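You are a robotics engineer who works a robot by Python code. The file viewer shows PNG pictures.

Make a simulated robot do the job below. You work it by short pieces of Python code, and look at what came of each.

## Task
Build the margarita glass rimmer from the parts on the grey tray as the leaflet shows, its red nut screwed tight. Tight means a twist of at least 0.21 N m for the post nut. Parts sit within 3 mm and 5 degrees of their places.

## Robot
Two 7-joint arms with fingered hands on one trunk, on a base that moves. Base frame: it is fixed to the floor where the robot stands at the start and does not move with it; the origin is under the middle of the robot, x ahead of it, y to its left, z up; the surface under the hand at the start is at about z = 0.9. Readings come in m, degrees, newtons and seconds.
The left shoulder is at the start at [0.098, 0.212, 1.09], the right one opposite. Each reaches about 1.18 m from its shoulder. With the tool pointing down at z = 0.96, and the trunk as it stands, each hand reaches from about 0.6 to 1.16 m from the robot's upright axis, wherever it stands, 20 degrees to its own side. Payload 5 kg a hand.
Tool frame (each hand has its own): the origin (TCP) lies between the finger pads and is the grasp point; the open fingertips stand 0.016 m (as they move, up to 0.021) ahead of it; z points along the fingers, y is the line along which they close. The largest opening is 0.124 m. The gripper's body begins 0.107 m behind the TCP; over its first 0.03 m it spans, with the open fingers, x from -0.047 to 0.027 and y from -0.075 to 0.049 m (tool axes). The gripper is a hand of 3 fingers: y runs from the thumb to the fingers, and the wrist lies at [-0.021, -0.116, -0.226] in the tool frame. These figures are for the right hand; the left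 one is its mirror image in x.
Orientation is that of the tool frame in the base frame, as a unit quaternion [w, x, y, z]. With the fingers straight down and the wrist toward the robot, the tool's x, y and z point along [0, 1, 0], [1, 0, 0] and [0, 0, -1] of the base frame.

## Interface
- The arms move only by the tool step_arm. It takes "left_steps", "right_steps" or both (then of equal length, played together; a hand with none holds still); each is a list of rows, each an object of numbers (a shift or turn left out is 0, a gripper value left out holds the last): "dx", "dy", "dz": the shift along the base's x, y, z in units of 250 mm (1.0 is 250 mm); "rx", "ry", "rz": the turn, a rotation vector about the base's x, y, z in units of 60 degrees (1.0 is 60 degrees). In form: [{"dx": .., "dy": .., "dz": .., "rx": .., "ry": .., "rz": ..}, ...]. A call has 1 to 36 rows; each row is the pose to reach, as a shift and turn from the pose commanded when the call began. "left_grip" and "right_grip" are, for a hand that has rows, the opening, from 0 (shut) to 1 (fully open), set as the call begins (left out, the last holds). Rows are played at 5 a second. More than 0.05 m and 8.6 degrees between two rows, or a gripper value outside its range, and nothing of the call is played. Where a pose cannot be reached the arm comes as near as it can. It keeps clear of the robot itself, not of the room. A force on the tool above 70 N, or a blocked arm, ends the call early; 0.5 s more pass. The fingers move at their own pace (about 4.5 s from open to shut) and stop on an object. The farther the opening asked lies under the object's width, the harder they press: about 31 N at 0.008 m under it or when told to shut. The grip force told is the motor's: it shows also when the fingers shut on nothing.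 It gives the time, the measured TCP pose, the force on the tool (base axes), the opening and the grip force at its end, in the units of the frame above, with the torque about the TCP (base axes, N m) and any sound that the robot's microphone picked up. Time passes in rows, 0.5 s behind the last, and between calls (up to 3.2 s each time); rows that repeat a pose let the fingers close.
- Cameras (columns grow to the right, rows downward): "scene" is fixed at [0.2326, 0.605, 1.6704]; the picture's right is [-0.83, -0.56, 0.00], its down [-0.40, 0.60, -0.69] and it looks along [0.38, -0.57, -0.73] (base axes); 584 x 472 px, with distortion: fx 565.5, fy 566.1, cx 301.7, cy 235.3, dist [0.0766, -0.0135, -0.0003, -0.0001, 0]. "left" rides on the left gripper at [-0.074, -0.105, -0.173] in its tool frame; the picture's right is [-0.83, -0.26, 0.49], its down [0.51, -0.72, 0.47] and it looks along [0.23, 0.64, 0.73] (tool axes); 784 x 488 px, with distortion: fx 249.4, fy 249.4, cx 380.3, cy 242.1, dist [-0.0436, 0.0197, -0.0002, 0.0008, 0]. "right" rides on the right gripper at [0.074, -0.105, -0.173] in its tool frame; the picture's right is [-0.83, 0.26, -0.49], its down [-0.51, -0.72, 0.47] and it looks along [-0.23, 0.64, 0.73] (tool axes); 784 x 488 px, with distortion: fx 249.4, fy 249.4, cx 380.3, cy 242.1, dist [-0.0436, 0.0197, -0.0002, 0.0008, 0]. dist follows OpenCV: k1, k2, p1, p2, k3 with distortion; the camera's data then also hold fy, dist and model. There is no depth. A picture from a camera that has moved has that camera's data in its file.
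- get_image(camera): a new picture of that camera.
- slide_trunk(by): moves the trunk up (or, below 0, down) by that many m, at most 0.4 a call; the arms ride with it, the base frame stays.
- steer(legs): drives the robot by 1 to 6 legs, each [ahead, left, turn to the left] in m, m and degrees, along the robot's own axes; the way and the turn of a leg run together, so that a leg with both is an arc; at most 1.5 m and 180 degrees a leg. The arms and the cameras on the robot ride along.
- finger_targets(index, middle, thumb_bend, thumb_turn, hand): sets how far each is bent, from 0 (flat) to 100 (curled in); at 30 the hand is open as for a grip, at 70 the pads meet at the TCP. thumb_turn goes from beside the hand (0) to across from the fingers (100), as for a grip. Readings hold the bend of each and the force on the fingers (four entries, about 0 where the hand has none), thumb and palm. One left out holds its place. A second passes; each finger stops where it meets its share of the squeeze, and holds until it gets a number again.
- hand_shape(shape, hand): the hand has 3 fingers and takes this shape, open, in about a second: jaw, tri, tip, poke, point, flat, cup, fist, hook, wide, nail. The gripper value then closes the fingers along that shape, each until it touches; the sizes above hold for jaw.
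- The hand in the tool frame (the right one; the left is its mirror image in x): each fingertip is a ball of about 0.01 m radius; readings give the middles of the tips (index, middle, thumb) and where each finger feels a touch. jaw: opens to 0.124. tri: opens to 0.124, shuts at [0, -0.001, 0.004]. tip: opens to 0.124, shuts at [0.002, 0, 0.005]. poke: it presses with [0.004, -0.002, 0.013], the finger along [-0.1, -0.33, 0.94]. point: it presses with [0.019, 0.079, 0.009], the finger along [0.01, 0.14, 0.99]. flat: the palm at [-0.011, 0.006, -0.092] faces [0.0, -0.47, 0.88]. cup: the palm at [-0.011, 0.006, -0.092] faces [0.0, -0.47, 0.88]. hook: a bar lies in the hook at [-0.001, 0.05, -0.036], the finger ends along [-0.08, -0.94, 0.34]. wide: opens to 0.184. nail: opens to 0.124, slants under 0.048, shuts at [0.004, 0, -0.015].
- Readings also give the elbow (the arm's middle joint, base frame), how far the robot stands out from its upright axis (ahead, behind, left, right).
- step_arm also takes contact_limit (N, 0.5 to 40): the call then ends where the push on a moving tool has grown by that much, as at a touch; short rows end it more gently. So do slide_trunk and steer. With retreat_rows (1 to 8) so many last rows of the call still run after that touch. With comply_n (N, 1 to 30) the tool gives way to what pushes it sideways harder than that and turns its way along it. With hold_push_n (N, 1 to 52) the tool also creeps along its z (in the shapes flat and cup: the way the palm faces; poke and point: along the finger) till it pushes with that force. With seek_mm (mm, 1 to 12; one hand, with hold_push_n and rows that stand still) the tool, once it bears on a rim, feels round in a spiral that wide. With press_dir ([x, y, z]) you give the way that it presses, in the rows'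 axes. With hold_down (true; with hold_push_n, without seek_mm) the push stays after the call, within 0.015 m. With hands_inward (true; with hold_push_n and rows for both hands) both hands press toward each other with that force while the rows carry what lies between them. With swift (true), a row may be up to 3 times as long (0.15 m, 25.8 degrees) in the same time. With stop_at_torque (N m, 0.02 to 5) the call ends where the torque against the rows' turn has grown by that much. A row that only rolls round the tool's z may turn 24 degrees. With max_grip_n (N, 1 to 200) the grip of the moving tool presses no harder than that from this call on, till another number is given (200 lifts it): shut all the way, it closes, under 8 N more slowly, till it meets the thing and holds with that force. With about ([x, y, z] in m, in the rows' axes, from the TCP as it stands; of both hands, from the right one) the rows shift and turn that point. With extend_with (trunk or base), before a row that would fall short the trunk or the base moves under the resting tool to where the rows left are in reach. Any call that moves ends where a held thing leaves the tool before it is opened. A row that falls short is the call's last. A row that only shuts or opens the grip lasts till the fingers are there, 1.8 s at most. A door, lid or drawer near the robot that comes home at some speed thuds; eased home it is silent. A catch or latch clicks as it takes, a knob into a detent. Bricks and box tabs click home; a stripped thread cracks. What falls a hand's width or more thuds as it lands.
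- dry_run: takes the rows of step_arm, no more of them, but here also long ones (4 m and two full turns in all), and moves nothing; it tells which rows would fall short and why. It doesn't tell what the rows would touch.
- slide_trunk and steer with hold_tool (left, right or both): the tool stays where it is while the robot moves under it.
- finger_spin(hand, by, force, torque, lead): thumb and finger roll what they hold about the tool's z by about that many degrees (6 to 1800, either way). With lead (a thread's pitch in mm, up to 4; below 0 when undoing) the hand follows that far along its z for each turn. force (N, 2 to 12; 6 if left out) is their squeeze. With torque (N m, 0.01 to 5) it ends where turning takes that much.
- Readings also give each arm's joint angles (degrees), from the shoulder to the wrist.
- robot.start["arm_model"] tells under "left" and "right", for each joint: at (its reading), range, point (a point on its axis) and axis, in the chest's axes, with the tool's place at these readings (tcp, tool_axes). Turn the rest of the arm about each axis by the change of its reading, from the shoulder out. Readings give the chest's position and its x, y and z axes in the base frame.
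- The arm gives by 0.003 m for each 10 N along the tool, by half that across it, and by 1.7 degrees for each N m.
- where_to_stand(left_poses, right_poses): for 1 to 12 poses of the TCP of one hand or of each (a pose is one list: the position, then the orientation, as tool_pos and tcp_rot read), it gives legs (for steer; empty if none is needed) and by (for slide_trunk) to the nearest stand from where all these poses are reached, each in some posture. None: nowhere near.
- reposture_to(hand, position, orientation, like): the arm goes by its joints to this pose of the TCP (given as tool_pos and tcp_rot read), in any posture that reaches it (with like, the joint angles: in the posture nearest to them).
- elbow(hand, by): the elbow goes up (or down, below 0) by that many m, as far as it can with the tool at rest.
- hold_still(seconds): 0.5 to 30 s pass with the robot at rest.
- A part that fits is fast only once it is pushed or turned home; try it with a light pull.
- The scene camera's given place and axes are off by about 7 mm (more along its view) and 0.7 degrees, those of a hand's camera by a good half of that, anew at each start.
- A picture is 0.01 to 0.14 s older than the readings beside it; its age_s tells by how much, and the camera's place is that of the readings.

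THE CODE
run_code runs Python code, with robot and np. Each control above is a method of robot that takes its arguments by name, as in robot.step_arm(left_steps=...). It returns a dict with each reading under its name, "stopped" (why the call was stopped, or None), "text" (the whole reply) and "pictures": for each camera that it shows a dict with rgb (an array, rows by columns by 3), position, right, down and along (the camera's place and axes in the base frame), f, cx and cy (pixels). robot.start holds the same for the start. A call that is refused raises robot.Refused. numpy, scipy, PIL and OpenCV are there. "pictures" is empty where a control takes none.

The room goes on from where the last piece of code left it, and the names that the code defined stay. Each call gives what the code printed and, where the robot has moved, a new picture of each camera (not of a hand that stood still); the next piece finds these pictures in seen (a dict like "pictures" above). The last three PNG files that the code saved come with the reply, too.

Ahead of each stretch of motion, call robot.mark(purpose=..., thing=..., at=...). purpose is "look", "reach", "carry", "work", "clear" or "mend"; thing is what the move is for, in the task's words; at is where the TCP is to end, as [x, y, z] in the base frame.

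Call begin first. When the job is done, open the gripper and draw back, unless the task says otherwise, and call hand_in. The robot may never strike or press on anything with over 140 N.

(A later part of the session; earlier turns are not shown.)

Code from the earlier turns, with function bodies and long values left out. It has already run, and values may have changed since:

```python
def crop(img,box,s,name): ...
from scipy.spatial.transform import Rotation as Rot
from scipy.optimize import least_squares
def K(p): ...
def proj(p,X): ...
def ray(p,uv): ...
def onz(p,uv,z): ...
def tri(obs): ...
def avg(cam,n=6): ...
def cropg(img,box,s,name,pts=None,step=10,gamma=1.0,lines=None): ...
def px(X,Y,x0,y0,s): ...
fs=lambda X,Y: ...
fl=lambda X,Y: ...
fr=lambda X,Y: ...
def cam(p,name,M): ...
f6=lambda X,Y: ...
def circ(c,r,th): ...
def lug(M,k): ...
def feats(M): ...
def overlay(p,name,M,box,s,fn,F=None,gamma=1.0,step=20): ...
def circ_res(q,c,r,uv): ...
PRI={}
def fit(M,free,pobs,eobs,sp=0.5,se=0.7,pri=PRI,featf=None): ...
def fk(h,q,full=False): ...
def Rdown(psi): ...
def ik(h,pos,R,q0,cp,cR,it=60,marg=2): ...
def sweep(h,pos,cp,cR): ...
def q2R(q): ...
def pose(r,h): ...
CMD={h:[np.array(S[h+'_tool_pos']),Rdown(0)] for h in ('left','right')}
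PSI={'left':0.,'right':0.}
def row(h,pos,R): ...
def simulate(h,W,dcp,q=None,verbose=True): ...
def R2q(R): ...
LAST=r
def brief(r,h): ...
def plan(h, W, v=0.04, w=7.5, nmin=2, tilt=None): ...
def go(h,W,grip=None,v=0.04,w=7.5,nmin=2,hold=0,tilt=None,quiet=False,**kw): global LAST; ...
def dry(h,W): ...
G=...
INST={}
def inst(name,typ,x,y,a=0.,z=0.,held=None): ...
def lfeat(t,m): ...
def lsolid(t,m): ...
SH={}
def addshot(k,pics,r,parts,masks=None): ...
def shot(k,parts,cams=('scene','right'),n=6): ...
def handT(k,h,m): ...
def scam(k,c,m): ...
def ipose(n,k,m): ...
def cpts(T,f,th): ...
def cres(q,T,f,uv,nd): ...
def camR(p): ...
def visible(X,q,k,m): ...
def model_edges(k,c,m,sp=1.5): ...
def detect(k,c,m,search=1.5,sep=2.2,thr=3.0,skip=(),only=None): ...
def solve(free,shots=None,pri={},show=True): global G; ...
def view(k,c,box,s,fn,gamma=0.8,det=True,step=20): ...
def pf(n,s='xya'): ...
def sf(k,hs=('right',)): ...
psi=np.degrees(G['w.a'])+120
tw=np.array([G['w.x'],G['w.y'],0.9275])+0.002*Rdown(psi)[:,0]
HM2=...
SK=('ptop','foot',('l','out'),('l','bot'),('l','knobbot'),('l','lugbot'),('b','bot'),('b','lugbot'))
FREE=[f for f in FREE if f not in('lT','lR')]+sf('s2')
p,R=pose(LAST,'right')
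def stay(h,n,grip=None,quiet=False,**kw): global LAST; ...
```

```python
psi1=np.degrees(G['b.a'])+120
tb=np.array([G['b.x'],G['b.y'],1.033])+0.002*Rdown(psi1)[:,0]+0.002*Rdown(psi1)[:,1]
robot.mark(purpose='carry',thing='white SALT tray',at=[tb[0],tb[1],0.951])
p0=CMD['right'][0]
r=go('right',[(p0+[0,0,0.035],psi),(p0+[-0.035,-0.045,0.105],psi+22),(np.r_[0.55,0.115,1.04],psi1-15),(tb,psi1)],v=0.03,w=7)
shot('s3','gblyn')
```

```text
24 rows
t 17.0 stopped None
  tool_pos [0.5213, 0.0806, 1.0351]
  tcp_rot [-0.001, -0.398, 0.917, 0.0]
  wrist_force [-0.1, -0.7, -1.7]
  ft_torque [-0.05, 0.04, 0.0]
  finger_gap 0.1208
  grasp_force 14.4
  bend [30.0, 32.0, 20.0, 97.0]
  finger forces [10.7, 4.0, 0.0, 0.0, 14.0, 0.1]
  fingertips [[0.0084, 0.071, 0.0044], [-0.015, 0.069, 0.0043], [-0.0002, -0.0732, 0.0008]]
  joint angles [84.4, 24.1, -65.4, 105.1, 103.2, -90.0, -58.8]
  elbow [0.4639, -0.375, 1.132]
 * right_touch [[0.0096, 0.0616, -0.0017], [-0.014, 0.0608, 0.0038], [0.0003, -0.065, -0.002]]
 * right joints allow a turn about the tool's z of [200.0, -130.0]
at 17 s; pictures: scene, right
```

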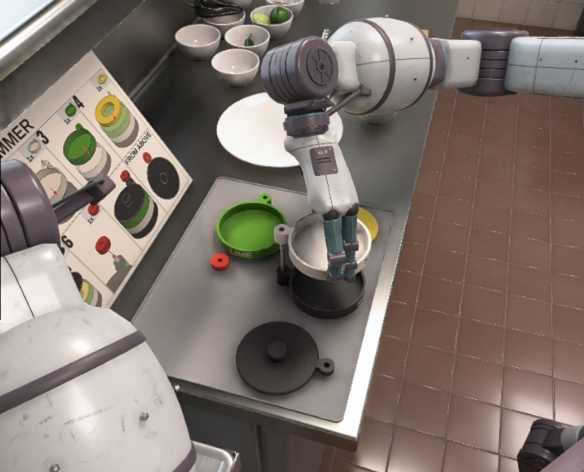

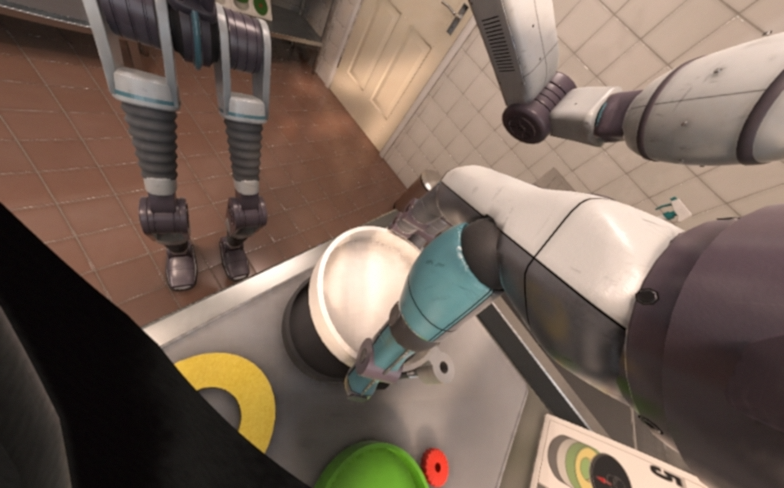

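```python
inst('w1','tray',G['b.x'],G['b.y'],G['b.a'],z=0.105,held=('right','s3'))
SH['s3']['parts']=list('gblyn')+['w1']
HM3=[(383,232),(420,172),(460,160),(784,190),(784,488),(690,488),(630,410),(560,365),(505,300),(450,332),(438,352),(415,358),(403,386),(380,392),(368,404),(343,402),(341,375),(352,360),(358,338),(372,334),(390,305),(402,280),(414,256)]
LARM=[(0,280),(100,290),(150,335),(175,380),(200,472),(0,472)]
SH['s3']['masks']={'right':[HM3,[(0,195),(175,355),(250,438),(320,488),(0,488)]],'scene':[[(300,170),(355,170),(362,215),(362,255),(358,285),(324,285),(322,220),(305,214)],LARM]}
view('s3','right',(160,210,480,488),4.5,'a.png'); view('s3','scene',(255,195,390,330),9,'b.png')
```

```text
at 17 s; pictures: a.png, b.png
```

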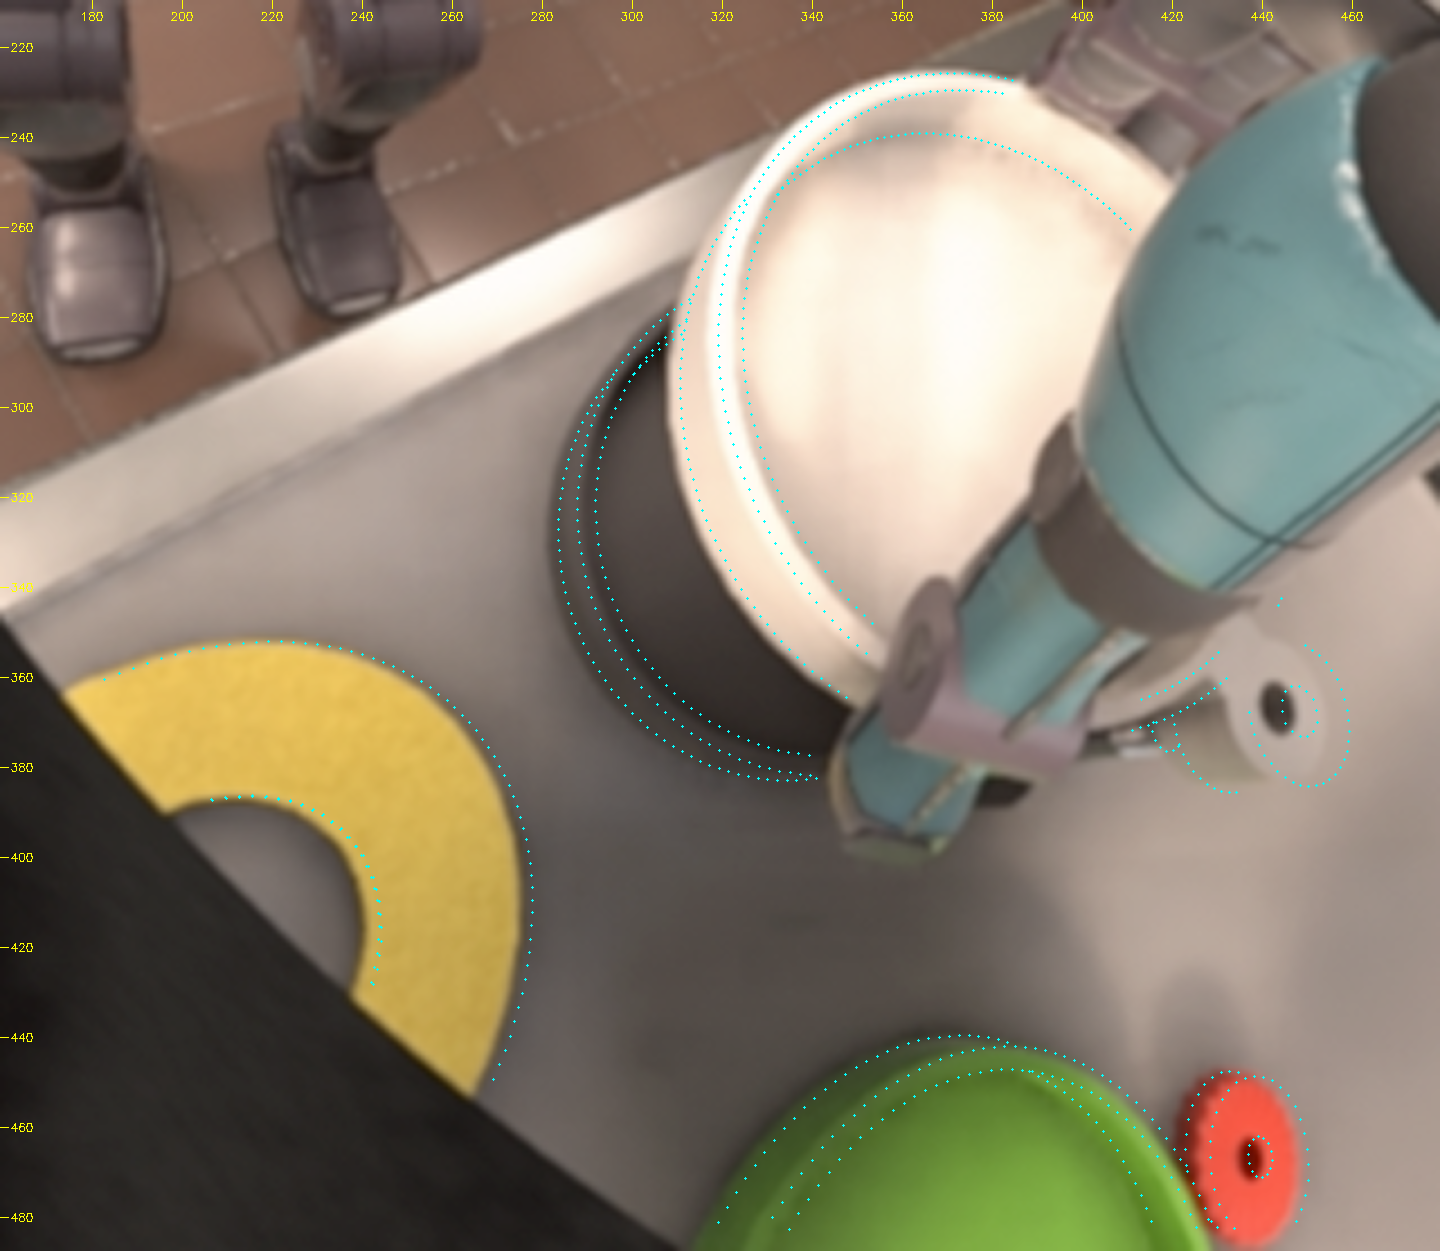

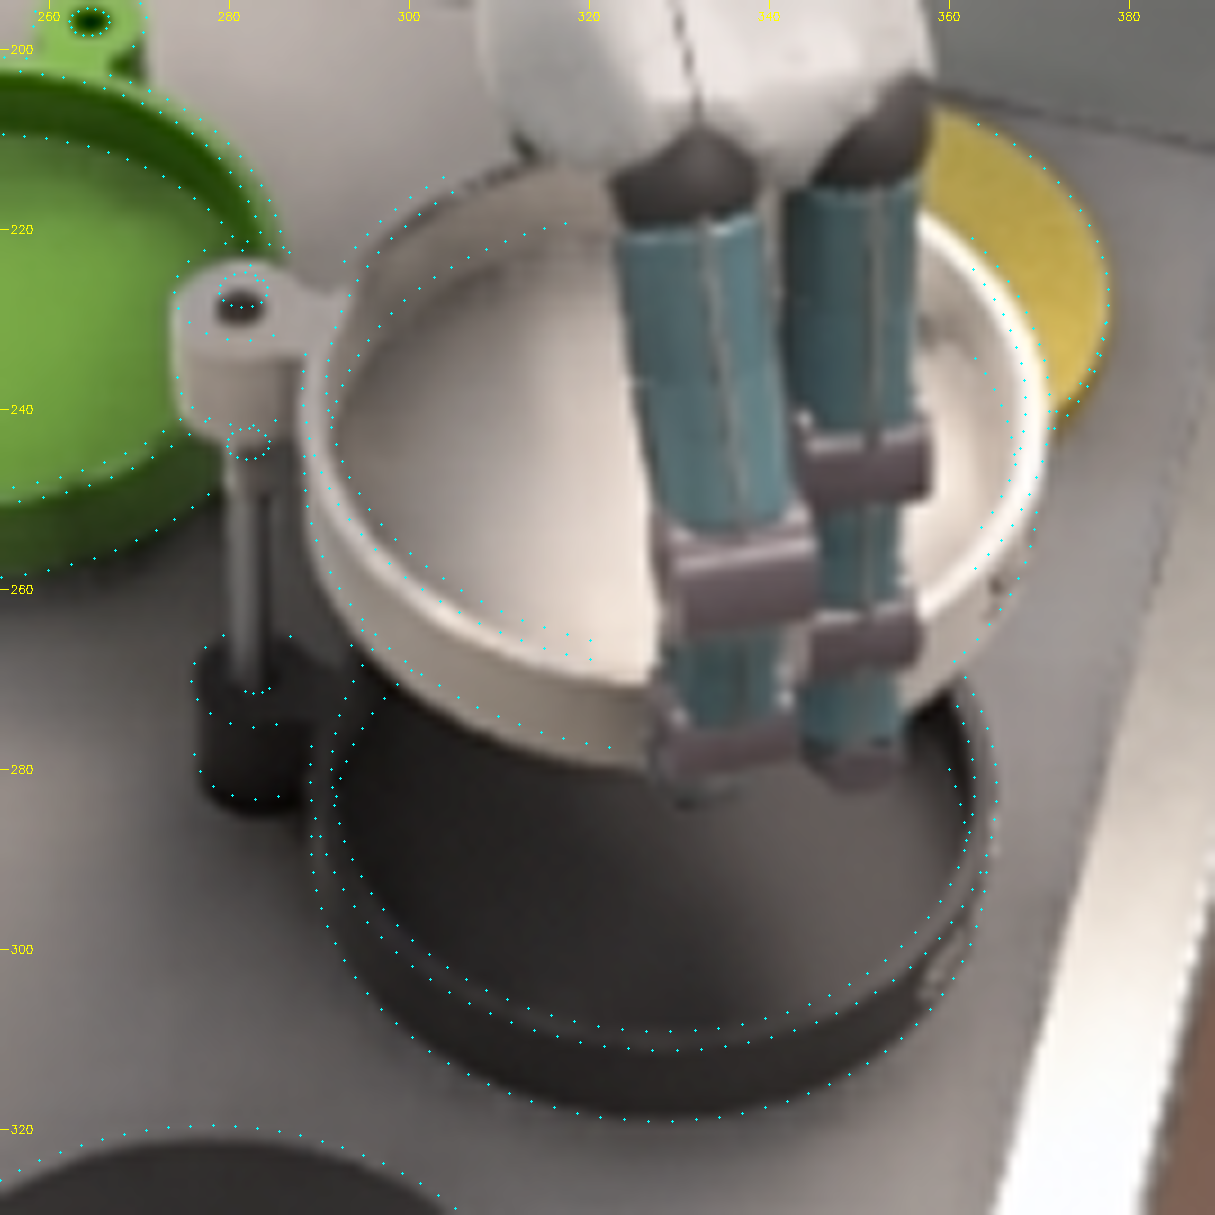

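```python
def ptobs(k,c,n,fn,uv,sig=0.1):
    def fun(q,k_,m):
        f=lfeat(INST[n]['typ'],m)[fn]; t,R=ipose(n,k_,m)
        return (proj(q,t+R@np.array([f[0],0,f[1]]))[0]-np.array(uv))/sig
    SH[k]['P'].append((c,fun))
def loosen():
    for f in PRI:
        if f.split('.')[0] in SH: PRI[f]=(0,0.0007 if int(f[-1])<3 else 0.0025)
loosen()
def coarse(free,obs,pri={}):
    x0=np.array([G[k] for k in free]); ps=np.array([pri.get(k,0.02 if k[-2:] in('.a','.u','.v') else 0.004) for k in free])
    def res(x):
        m=dict(G); m.update(zip(free,x)); o=[(x-x0)/ps]
        for k,c,n,fn,uv,kind in obs:
            q=scam(k,c,m); f=lfeat(INST[n]['typ'],m)[fn]; T=ipose(n,k,m); uv=np.atleast_2d(np.array(uv,float))
            o.append((proj(q,T[0]+T[1]@np.array([f[0],0,f[1]]))[0]-uv[0])/.3 if kind=='c' else cres(q,T,f,uv,ray(q,uv)@q['R'])/.4)
        return np.concatenate(o)
    r=least_squares(res,x0,x_scale=1e-3); G.update(zip(free,map(float,r.x))); print('coarse cost',round(r.cost,1))
a=lambda X,Y:px(X,Y,160,210,4.5); b=lambda X,Y:px(X,Y,255,195,9)
coarse(sf('s3')+pf('w1','xyzauv'),[('s3','right','w1','hole',a(1277,707),'c'),('s3','scene','w1','hole',b(240,307),'c'),('s3','right','n','hole',a(1252,1158),'c'),
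 ('s3','right','y','out',[a(519,900),a(260,641),a(475,1090)],'e'),('s3','right','w1','bot',[a(667,380),a(760,625)],'e'),('s3','right','w1','out',[a(940,69),a(706,330)],'e'),
 ('s3','scene','w1','out',[b(600,687),b(1049,410),b(298,410)],'e'),('s3','scene','w1','bot',[b(600,767)],'e')])
FREE+=sf('s3')+pf('w1','xyzauv')
for se in (1.8,1.2):
    for c in SH['s3']['pics']: detect('s3',c,G,search=se,sep=max(2.0,se*1.3),skip=SK,thr=2)
    C=solve(FREE,show=se<1.3)
view('s3','right',(160,210,480,488),4.5,'a.png'); view('s3','scene',(255,195,390,330),9,'b.png')
def post(m=None,n='b'):
    m=m or G; t,R=ipose(n,None,m); return t+R@np.array([m['L'],0,m['pH']])
def report(n,k):
    t,R=ipose(n,k,G); hb=t+R@np.array([G['L'],0,0]); ht=t+R@np.array([G['L'],0,G['H']])
    print('hole bottom-post top mm',(hb-post())*1e3,'hole top',(ht-post())*1e3,'tilt deg',np.degrees(R[:2,2]),'yaw diff',np.degrees(np.arctan2(R[1,0],R[0,0])-G['b.a']))
report('w1','s3')
```

```text
coarse cost 3.0
median px {'s0/scene': (0.08, 1008), 's0/left': (0.08, 695), 's0/right': (0.1, 699), 's1/scene': (0.07, 643), 's1/right': (0.11, 853), 's2/right': (0.1, 848), 's3/scene': (0.1, 681), 's3/right': (0.13, 980)}
scene0 -1.8±1.6, scene1 -5.9±1.6, scene2 -2.0±2.1, scene3 -2.1±0.9, scene4 11.0±1.6, scene5 5.8±1.6, left0 2.9±1.4, left1 -0.5±1.4, left2 3.6±1.5, left3 -0.8±2.8, left4 5.8±2.7, left5 0.9±2.6, right0 -2.1±1.0, right1 2.0±1.0, right2 -6.1±1.3, right3 1.7±1.8, right4 -0.5±1.6, right5 -2.0±1.9, z0 911.9±1.9, H 21.7±0.1, R 63.9±0.1, Ri 59.8±0.1, L 77.7±0.2, rl 12.0±0.1, rh 4.2±0.1, fl 2.9±0.2, yR 57.8±0.2, yr 29.6±0.2, yH 5.2±0.4, nH 9.5±0.2, nR 15.8±0.1, nr 3.8±0.1, lL 9.0±2.5, kR 14.1±0.1, kH 21.1±0.5, w.x 673.5±0.7, w.y 281.6±0.7, w.a -80.94±0.13°, g.x 706.7±0.5, g.y 45.2±0.5, g.a -72.46±0.17°, b.x 523.5±0.5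, b.y 79.3±0.5, b.a 16.85±0.16°, l.x 518.6±0.6, l.y 234.4±0.7, l.a -161.56±1.11°, y.x 567.0±0.6, y.y -63.7±0.6, n.x 709.6±0.6, n.y 135.8±0.5, w1.x 522.6±0.5, w1.y 80.8±0.5, w1.z 103.1±0.3, w1.a 16.73±0.18°, w1.u -0.73±0.17°, w1.v 0.81±0.12°
hole bottom-post top mm [-0.8382  1.3361 14.8052] hole top [-0.5305  1.6136 36.4778] tilt deg [0.8133 0.7335] yaw diff -0.12667308411695785
at 17 s; pictures: a.png, b.png
```

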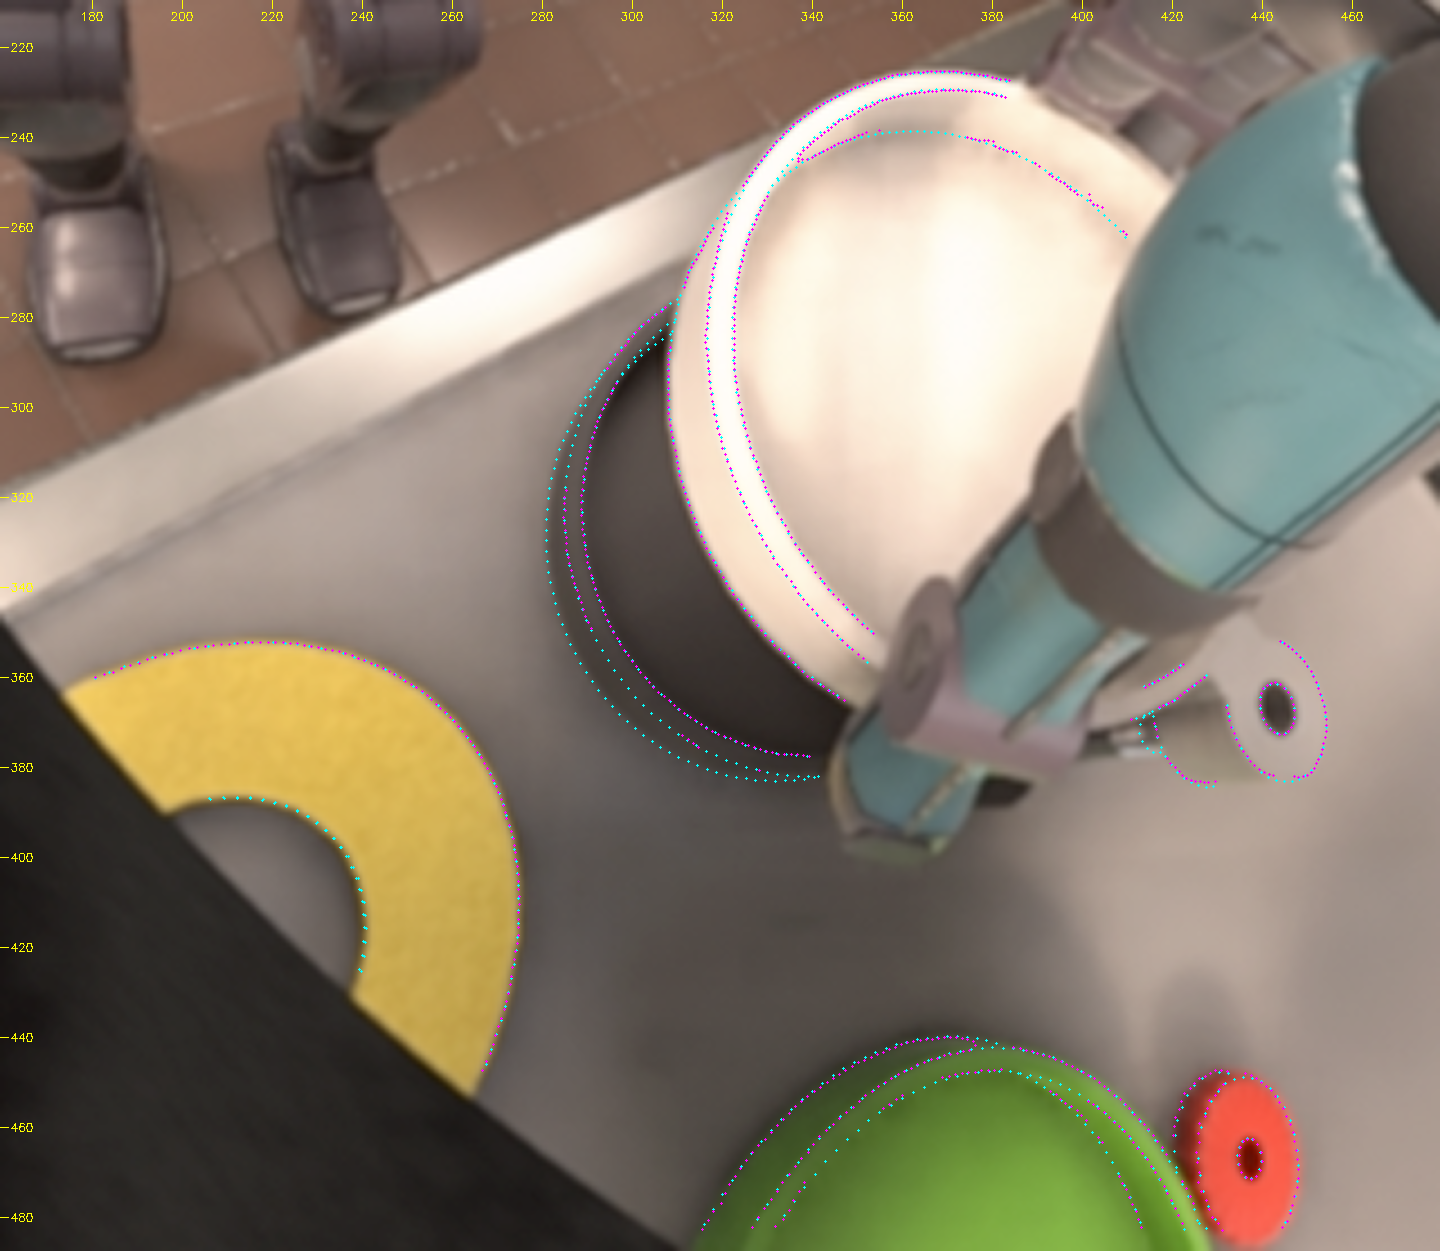

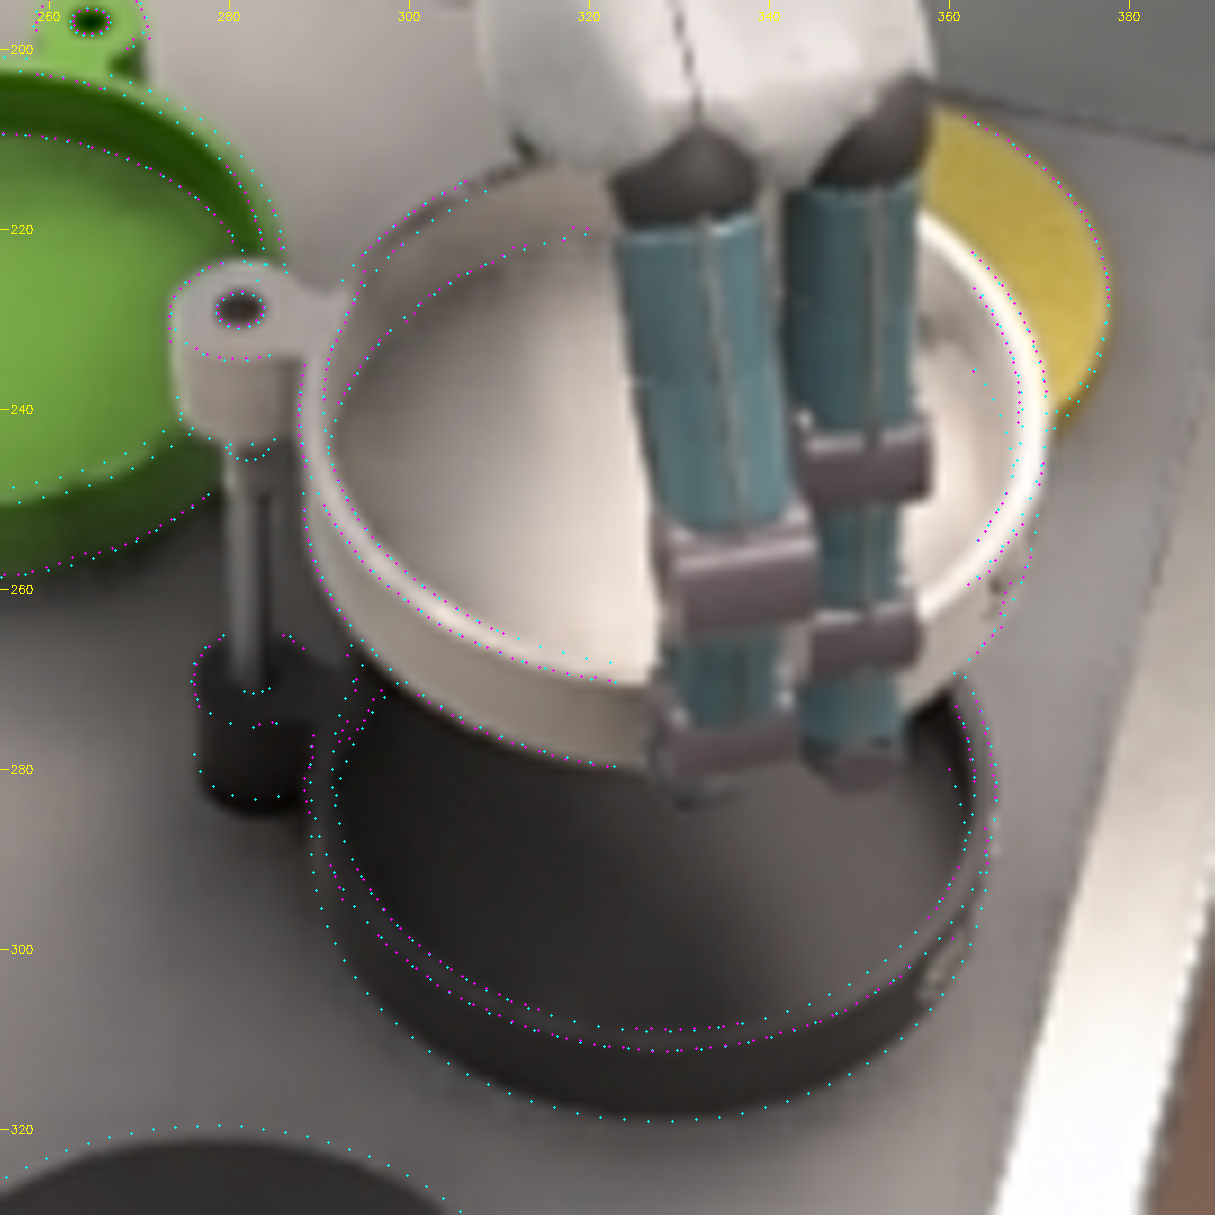

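```python
G['pH']=0.088
def align(n,k,gap,h='right',off=None,gain_t=1.0,yaw=True):
    # pose of the TCP that puts the held part's hole 'gap' above the post top, level and in line
    t,R=ipose(n,k,G); hb=t+R@np.array([G['L'] if off is None else off,0,0])
    tcp=np.array(SH[k]['r'][h+'_tool_pos'])+np.array([G[f'{k}.{h}{i}'] for i in range(3)])
    ax=np.cross(R[:,2],[0,0,1.])*gain_t; da=(G['b.a']-np.arctan2(R[1,0],R[0,0])+np.pi)%(2*np.pi)-np.pi if yaw else 0.
    D=Rot.from_rotvec([0,0,da]).as_matrix()@Rot.from_rotvec(ax).as_matrix()
    new=post()+[0,0,gap]-D@(hb-tcp); ps=PSI[h]+np.degrees(da)
    tilt=Rot.from_matrix(D@CMD[h][1]@Rdown(ps).T).as_rotvec()
    return CMD[h][0]+new-tcp,ps,tilt
print({f:round(G[f]*1e3,2) for f in sf('s3')},CMD['right'][0])
tp,ps,tl=align('w1','s3',0.003); print(tp,ps,np.degrees(tl))
r=go('right',[(tp,ps)],tilt=tl,v=0.006,nmin=3)
def remeasure(k,prev,held,cams=('scene','right'),own='xyzauv',extra=()):
    shot(k,SH[prev]['parts'],cams); SH[k]['masks']=dict(SH[prev]['masks'])
    for se in (1.8,1.2):
        for c in cams: detect(k,c,G,search=se,sep=max(2.0,se*1.3),skip=SK,thr=2)
        solve(sf(k),shots=[k],show=False)
    k0=INST[held]['held'][1]; ks=[s for s in SH if held in SH[s]['parts']]
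    solve(sum([sf(s) for s in ks],[])+pf(held,own)+list(extra),shots=ks)
    print({f:round(G[f]*1e3,2) for f in sf(k)})
SH['s3']['masks']['scene'][0]=[(300,170),(355,170),(362,215),(362,260),(358,290),(324,290),(321,226),(305,220)]
remeasure('s4','s3','w1'); report('w1','s4')
def postview(k,c,box,s,fn,gamma=.6):
    q=scam(k,c,G); P=post(); d=P-q['position']; n=np.cross(d,[0,0,1]); n/=np.linalg.norm(n)
    X=np.array([P+sg*n*G['pr']-[0,0,z] for sg in(-1,1) for z in np.arange(0,0.066,0.003)])
    cropg(q['rgb'],box,s,fn,np.vstack([proj(q,X)]+[e[2] for e in model_edges(k,c,G,2)]),gamma=gamma)
postview('s4','right',(370,340,470,400),12,'a.png'); postview('s4','scene',(262,215,305,292),14,'b.png'); postview('s0','scene',(262,215,305,292),14,'c.png')
```

```text
{'s3.right0': 0.26, 's3.right1': 0.14, 's3.right2': 0.56, 's3.right3': -0.04, 's3.right4': -1.06, 's3.right5': -0.56} [0.5203 0.0803 1.033 ]
[0.5208 0.0786 1.0208] 137.0441801059509 [ 0.7353 -0.8117  0.    ]
3 rows
t 17.9 stopped None
  tool_pos [0.5215, 0.0779, 1.0215]
  tcp_rot [0.008, -0.399, 0.917, 0.002]
  wrist_force [0.0, -0.2, -1.5]
  ft_torque [-0.03, -0.01, -0.01]
  finger_gap 0.1212
  grasp_force 13.7
  bend [30.0, 32.0, 25.0, 97.0]
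  finger forces [11.1, 3.8, 0.0, 0.0, 14.4, 0.0]
  fingertips [[0.0084, 0.071, 0.0044], [-0.015, 0.069, 0.0043], [0.0003, -0.0747, 0.0022]]
  joint angles [83.3, 24.7, -65.6, 105.7, 101.9, -89.1, -59.8]
  elbow [0.4578, -0.3796, 1.1249]
 * right_touch [[0.0085, 0.0621, -0.0015], [-0.0131, 0.0609, 0.0052], [0.0006, -0.065, -0.0025]]
 * right joints allow a turn about the tool's z of [200.0, -130.0]
median px {'s3/scene': (0.1, 681), 's3/right': (0.12, 980), 's4/scene': (0.1, 682), 's4/right': (0.13, 1008)}
w1.x 522.5±0.1, w1.y 80.7±0.1, w1.z 103.2±0.2, w1.a 16.61±0.09°, w1.u -0.79±0.12°, w1.v 0.84±0.08°
{'s4.right0': 0.62, 's4.right1': -0.28, 's4.right2': 0.56, 's4.right3': 1.25, 's4.right4': -2.41, 's4.right5': 0.82}
hole bottom-post top mm [-0.7756 -0.7202  2.7407] hole top [-0.759  -0.6136 24.417 ] tilt deg [0.0439 0.2818] yaw diff -0.2404366254671189
at 18 s; pictures: scene, right, a.png, b.png, c.png
```

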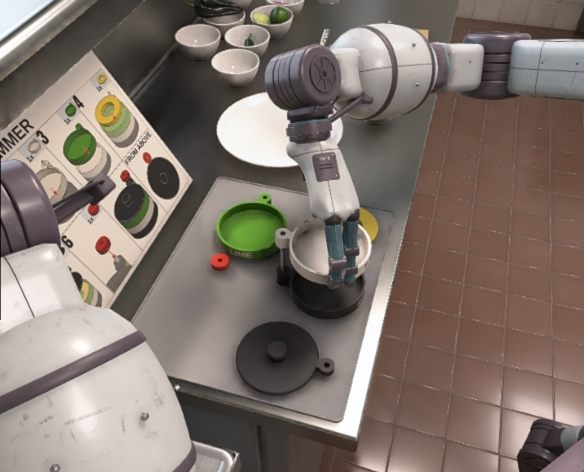

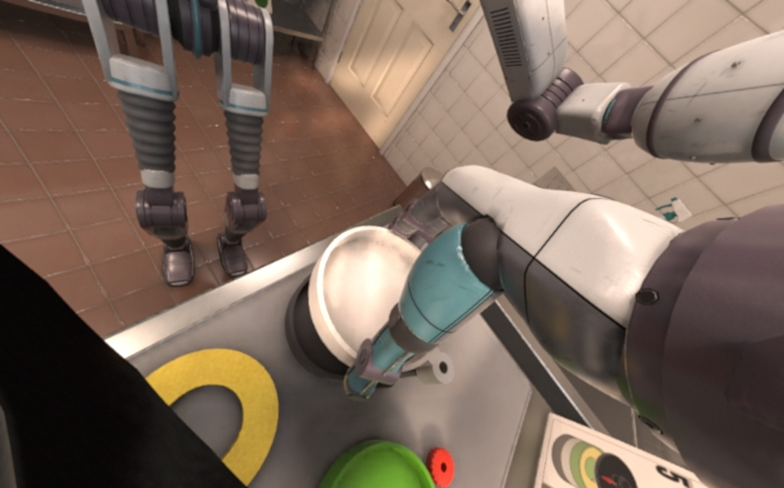

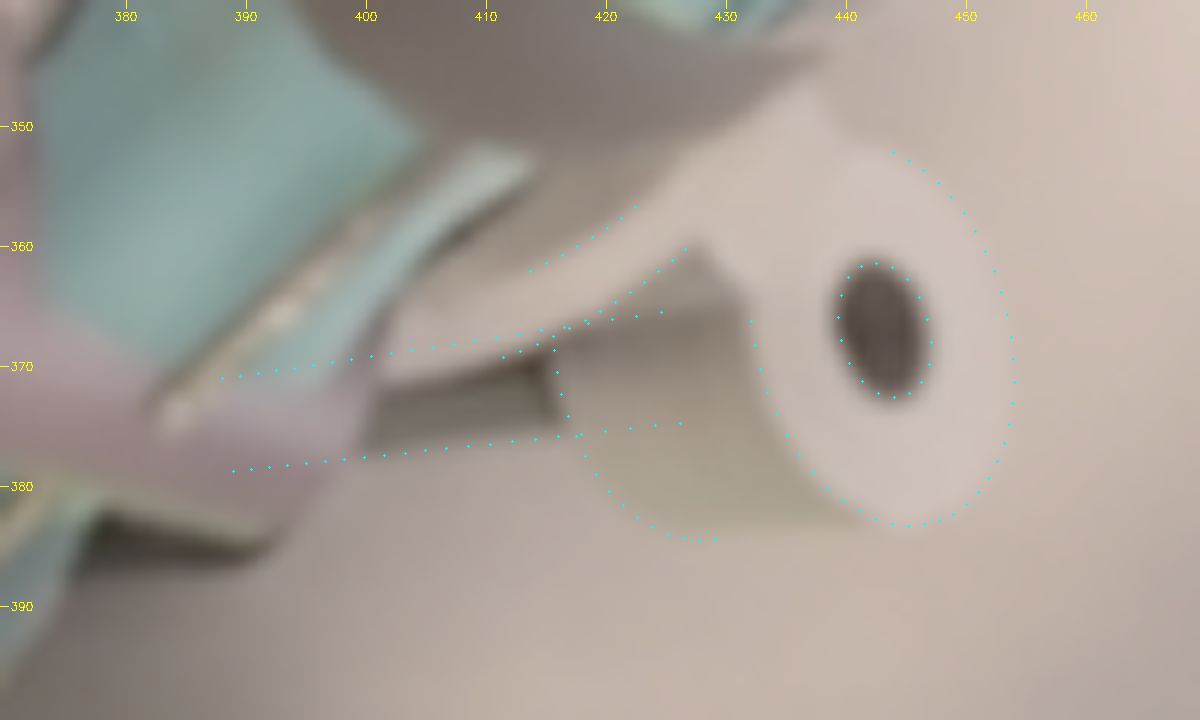

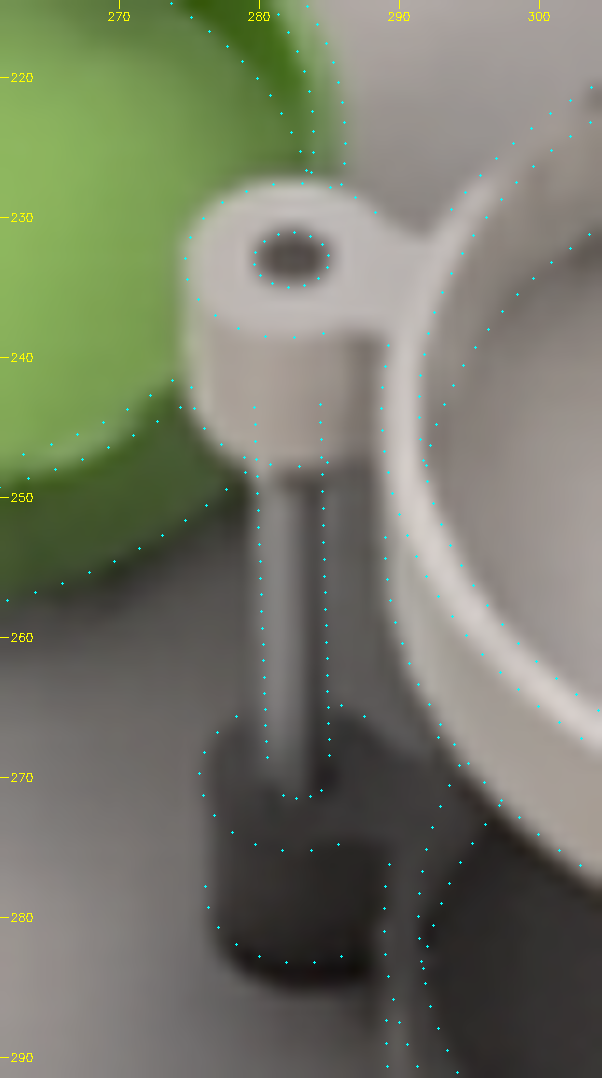

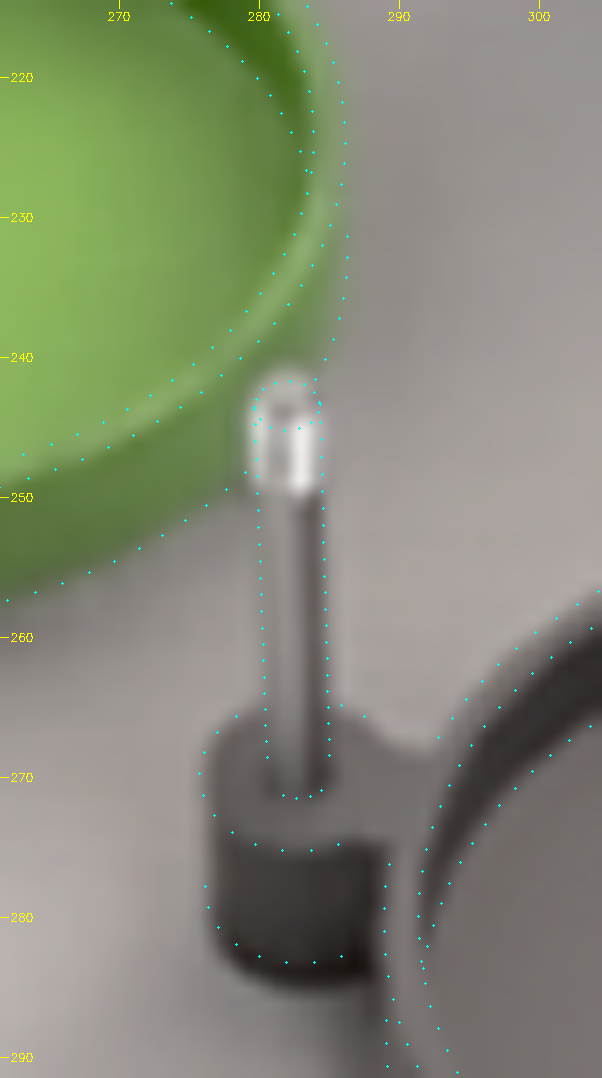

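```python
p0=CMD['right'][0].copy()
r=go('right',[(p0+[.0008,.0007,-.0012],PSI['right']),(p0+[.0008,.0007,-.0075],PSI['right'])],v=0.0015,contact_limit=2.5)
print(r['text'][:300])
remeasure('s5','s4','w1'); report('w1','s5')
```

```text
8 rows
t 19.9 stopped None
  tool_pos [0.5229, 0.0781, 1.0129]
  tcp_rot [0.008, -0.399, 0.917, 0.002]
  wrist_force [-0.2, 0.0, -1.9]
  ft_torque [-0.01, -0.01, 0.0]
  finger_gap 0.122
  grasp_force 13.8
  bend [30.0, 32.0, 25.0, 97.0]
  finger forces [11.0, 3.9, 0.1, 0.0, 14.5, 0.0]
  fingertips [[0.0084, 0.071, 0.0044], [-0.015, 0.069, 0.0043], [0.0003, -0.0747, 0.0022]]
  joint angles [82.8, 24.7, -65.8, 105.3, 101.4, -88.9, -60.4]
  elbow [0.4549, -0.3824, 1.1237]
 * right_touch [[0.0095, 0.0618, -0.0023], [-0.0132, 0.0611, 0.0055], [0.001, -0.0643, -0.0024]]
 * right joints allow a turn about the tool's z of [200.0, -130.0]
t: 19.9
left_tool_pos: [0.6975, 0.4682, 1.1532]
left_tcp_rot: [0.001, 0.707, 0.707, 0.0]
left_wrist_force: [-0.1, 0.4, -1.0]
left_ft_torque: [-0.02, 0.01, -0.03]
left_finger_gap: 0.1234
left_grasp_force: 0.0
left_shape: jaw
left_bend: [30.0, 30.0, 30.0, 97.0]
left_finger forces: [0.0, 0.0, 0.1, 0.0,
median px {'s3/scene': (0.1, 681), 's3/right': (0.12, 980), 's4/scene': (0.1, 682), 's4/right': (0.12, 1008), 's5/scene': (0.1, 683), 's5/right': (0.14, 1012)}
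w1.x 522.5±0.1, w1.y 80.7±0.1, w1.z 103.2±0.2, w1.a 16.61±0.07°, w1.u -0.84±0.11°, w1.v 0.91±0.07°
{'s5.right0': -0.68, 's5.right1': -0.57, 's5.right2': -0.42, 's5.right3': -0.88, 's5.right4': 1.46, 's5.right5': 0.44}
hole bottom-post top mm [ 0.8753 -0.5398 -5.0469] hole top [ 0.935  -0.4268 16.6293] tilt deg [0.1576 0.2986] yaw diff -0.2494854449595741
at 20 s; pictures: scene, right
```

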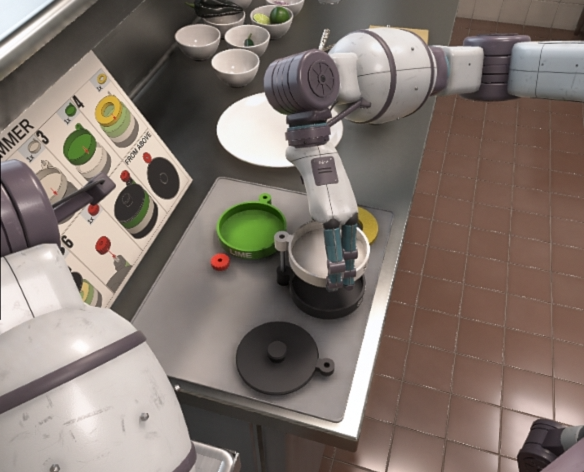

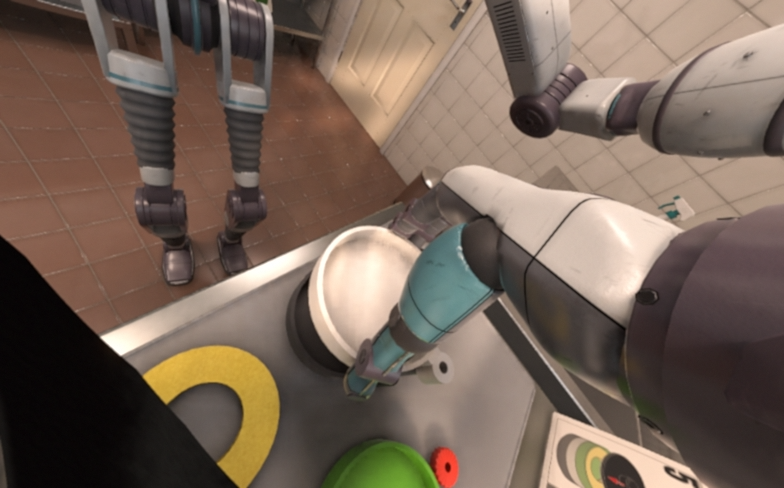

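```python
p0=CMD['right'][0].copy()
r=go('right',[(p0+[-.0005,.0004,-.006],PSI['right']),(p0+[-.0005,.0004,-.0625],PSI['right']+.2)],v=0.005,contact_limit=3.5)
shot('s6',SH['s5']['parts'])
SH['s6']['masks']={'right':[HM3,[(0,150),(175,355),(250,438),(320,488),(0,488)]],'scene':[[(295,120),(355,120),(362,215),(362,280),(358,322),(322,322),(319,262),(300,255)],LARM]}
view('s6','right',(260,210,480,420),6,'a.png'); view('s6','scene',(255,215,390,330),9,'b.png')
```

```text
20 rows
t 24.1 stopped None
  tool_pos [0.522, 0.0788, 0.9528]
  tcp_rot [0.008, -0.399, 0.917, 0.002]
  wrist_force [0.0, -1.0, 0.0]
  ft_torque [0.01, 0.02, 0.0]
  finger_gap 0.1216
  grasp_force 13.5
  bend [30.0, 32.0, 25.0, 97.0]
  finger forces [11.0, 3.8, 0.0, 0.0, 14.4, 0.0]
  fingertips [[0.0084, 0.071, 0.0044], [-0.015, 0.069, 0.0043], [0.0003, -0.0747, 0.0022]]
  joint angles [79.1, 25.0, -68.5, 103.5, 97.7, -86.2, -64.2]
  elbow [0.4442, -0.385, 1.098]
 * right_touch [[0.0093, 0.0624, -0.002], [-0.0127, 0.0614, 0.0054], [0.002, -0.0655, -0.0021]]
 * right joints allow a turn about the tool's z of [140.0, -130.0]
at 24 s; pictures: scene, right, a.png, b.png
```

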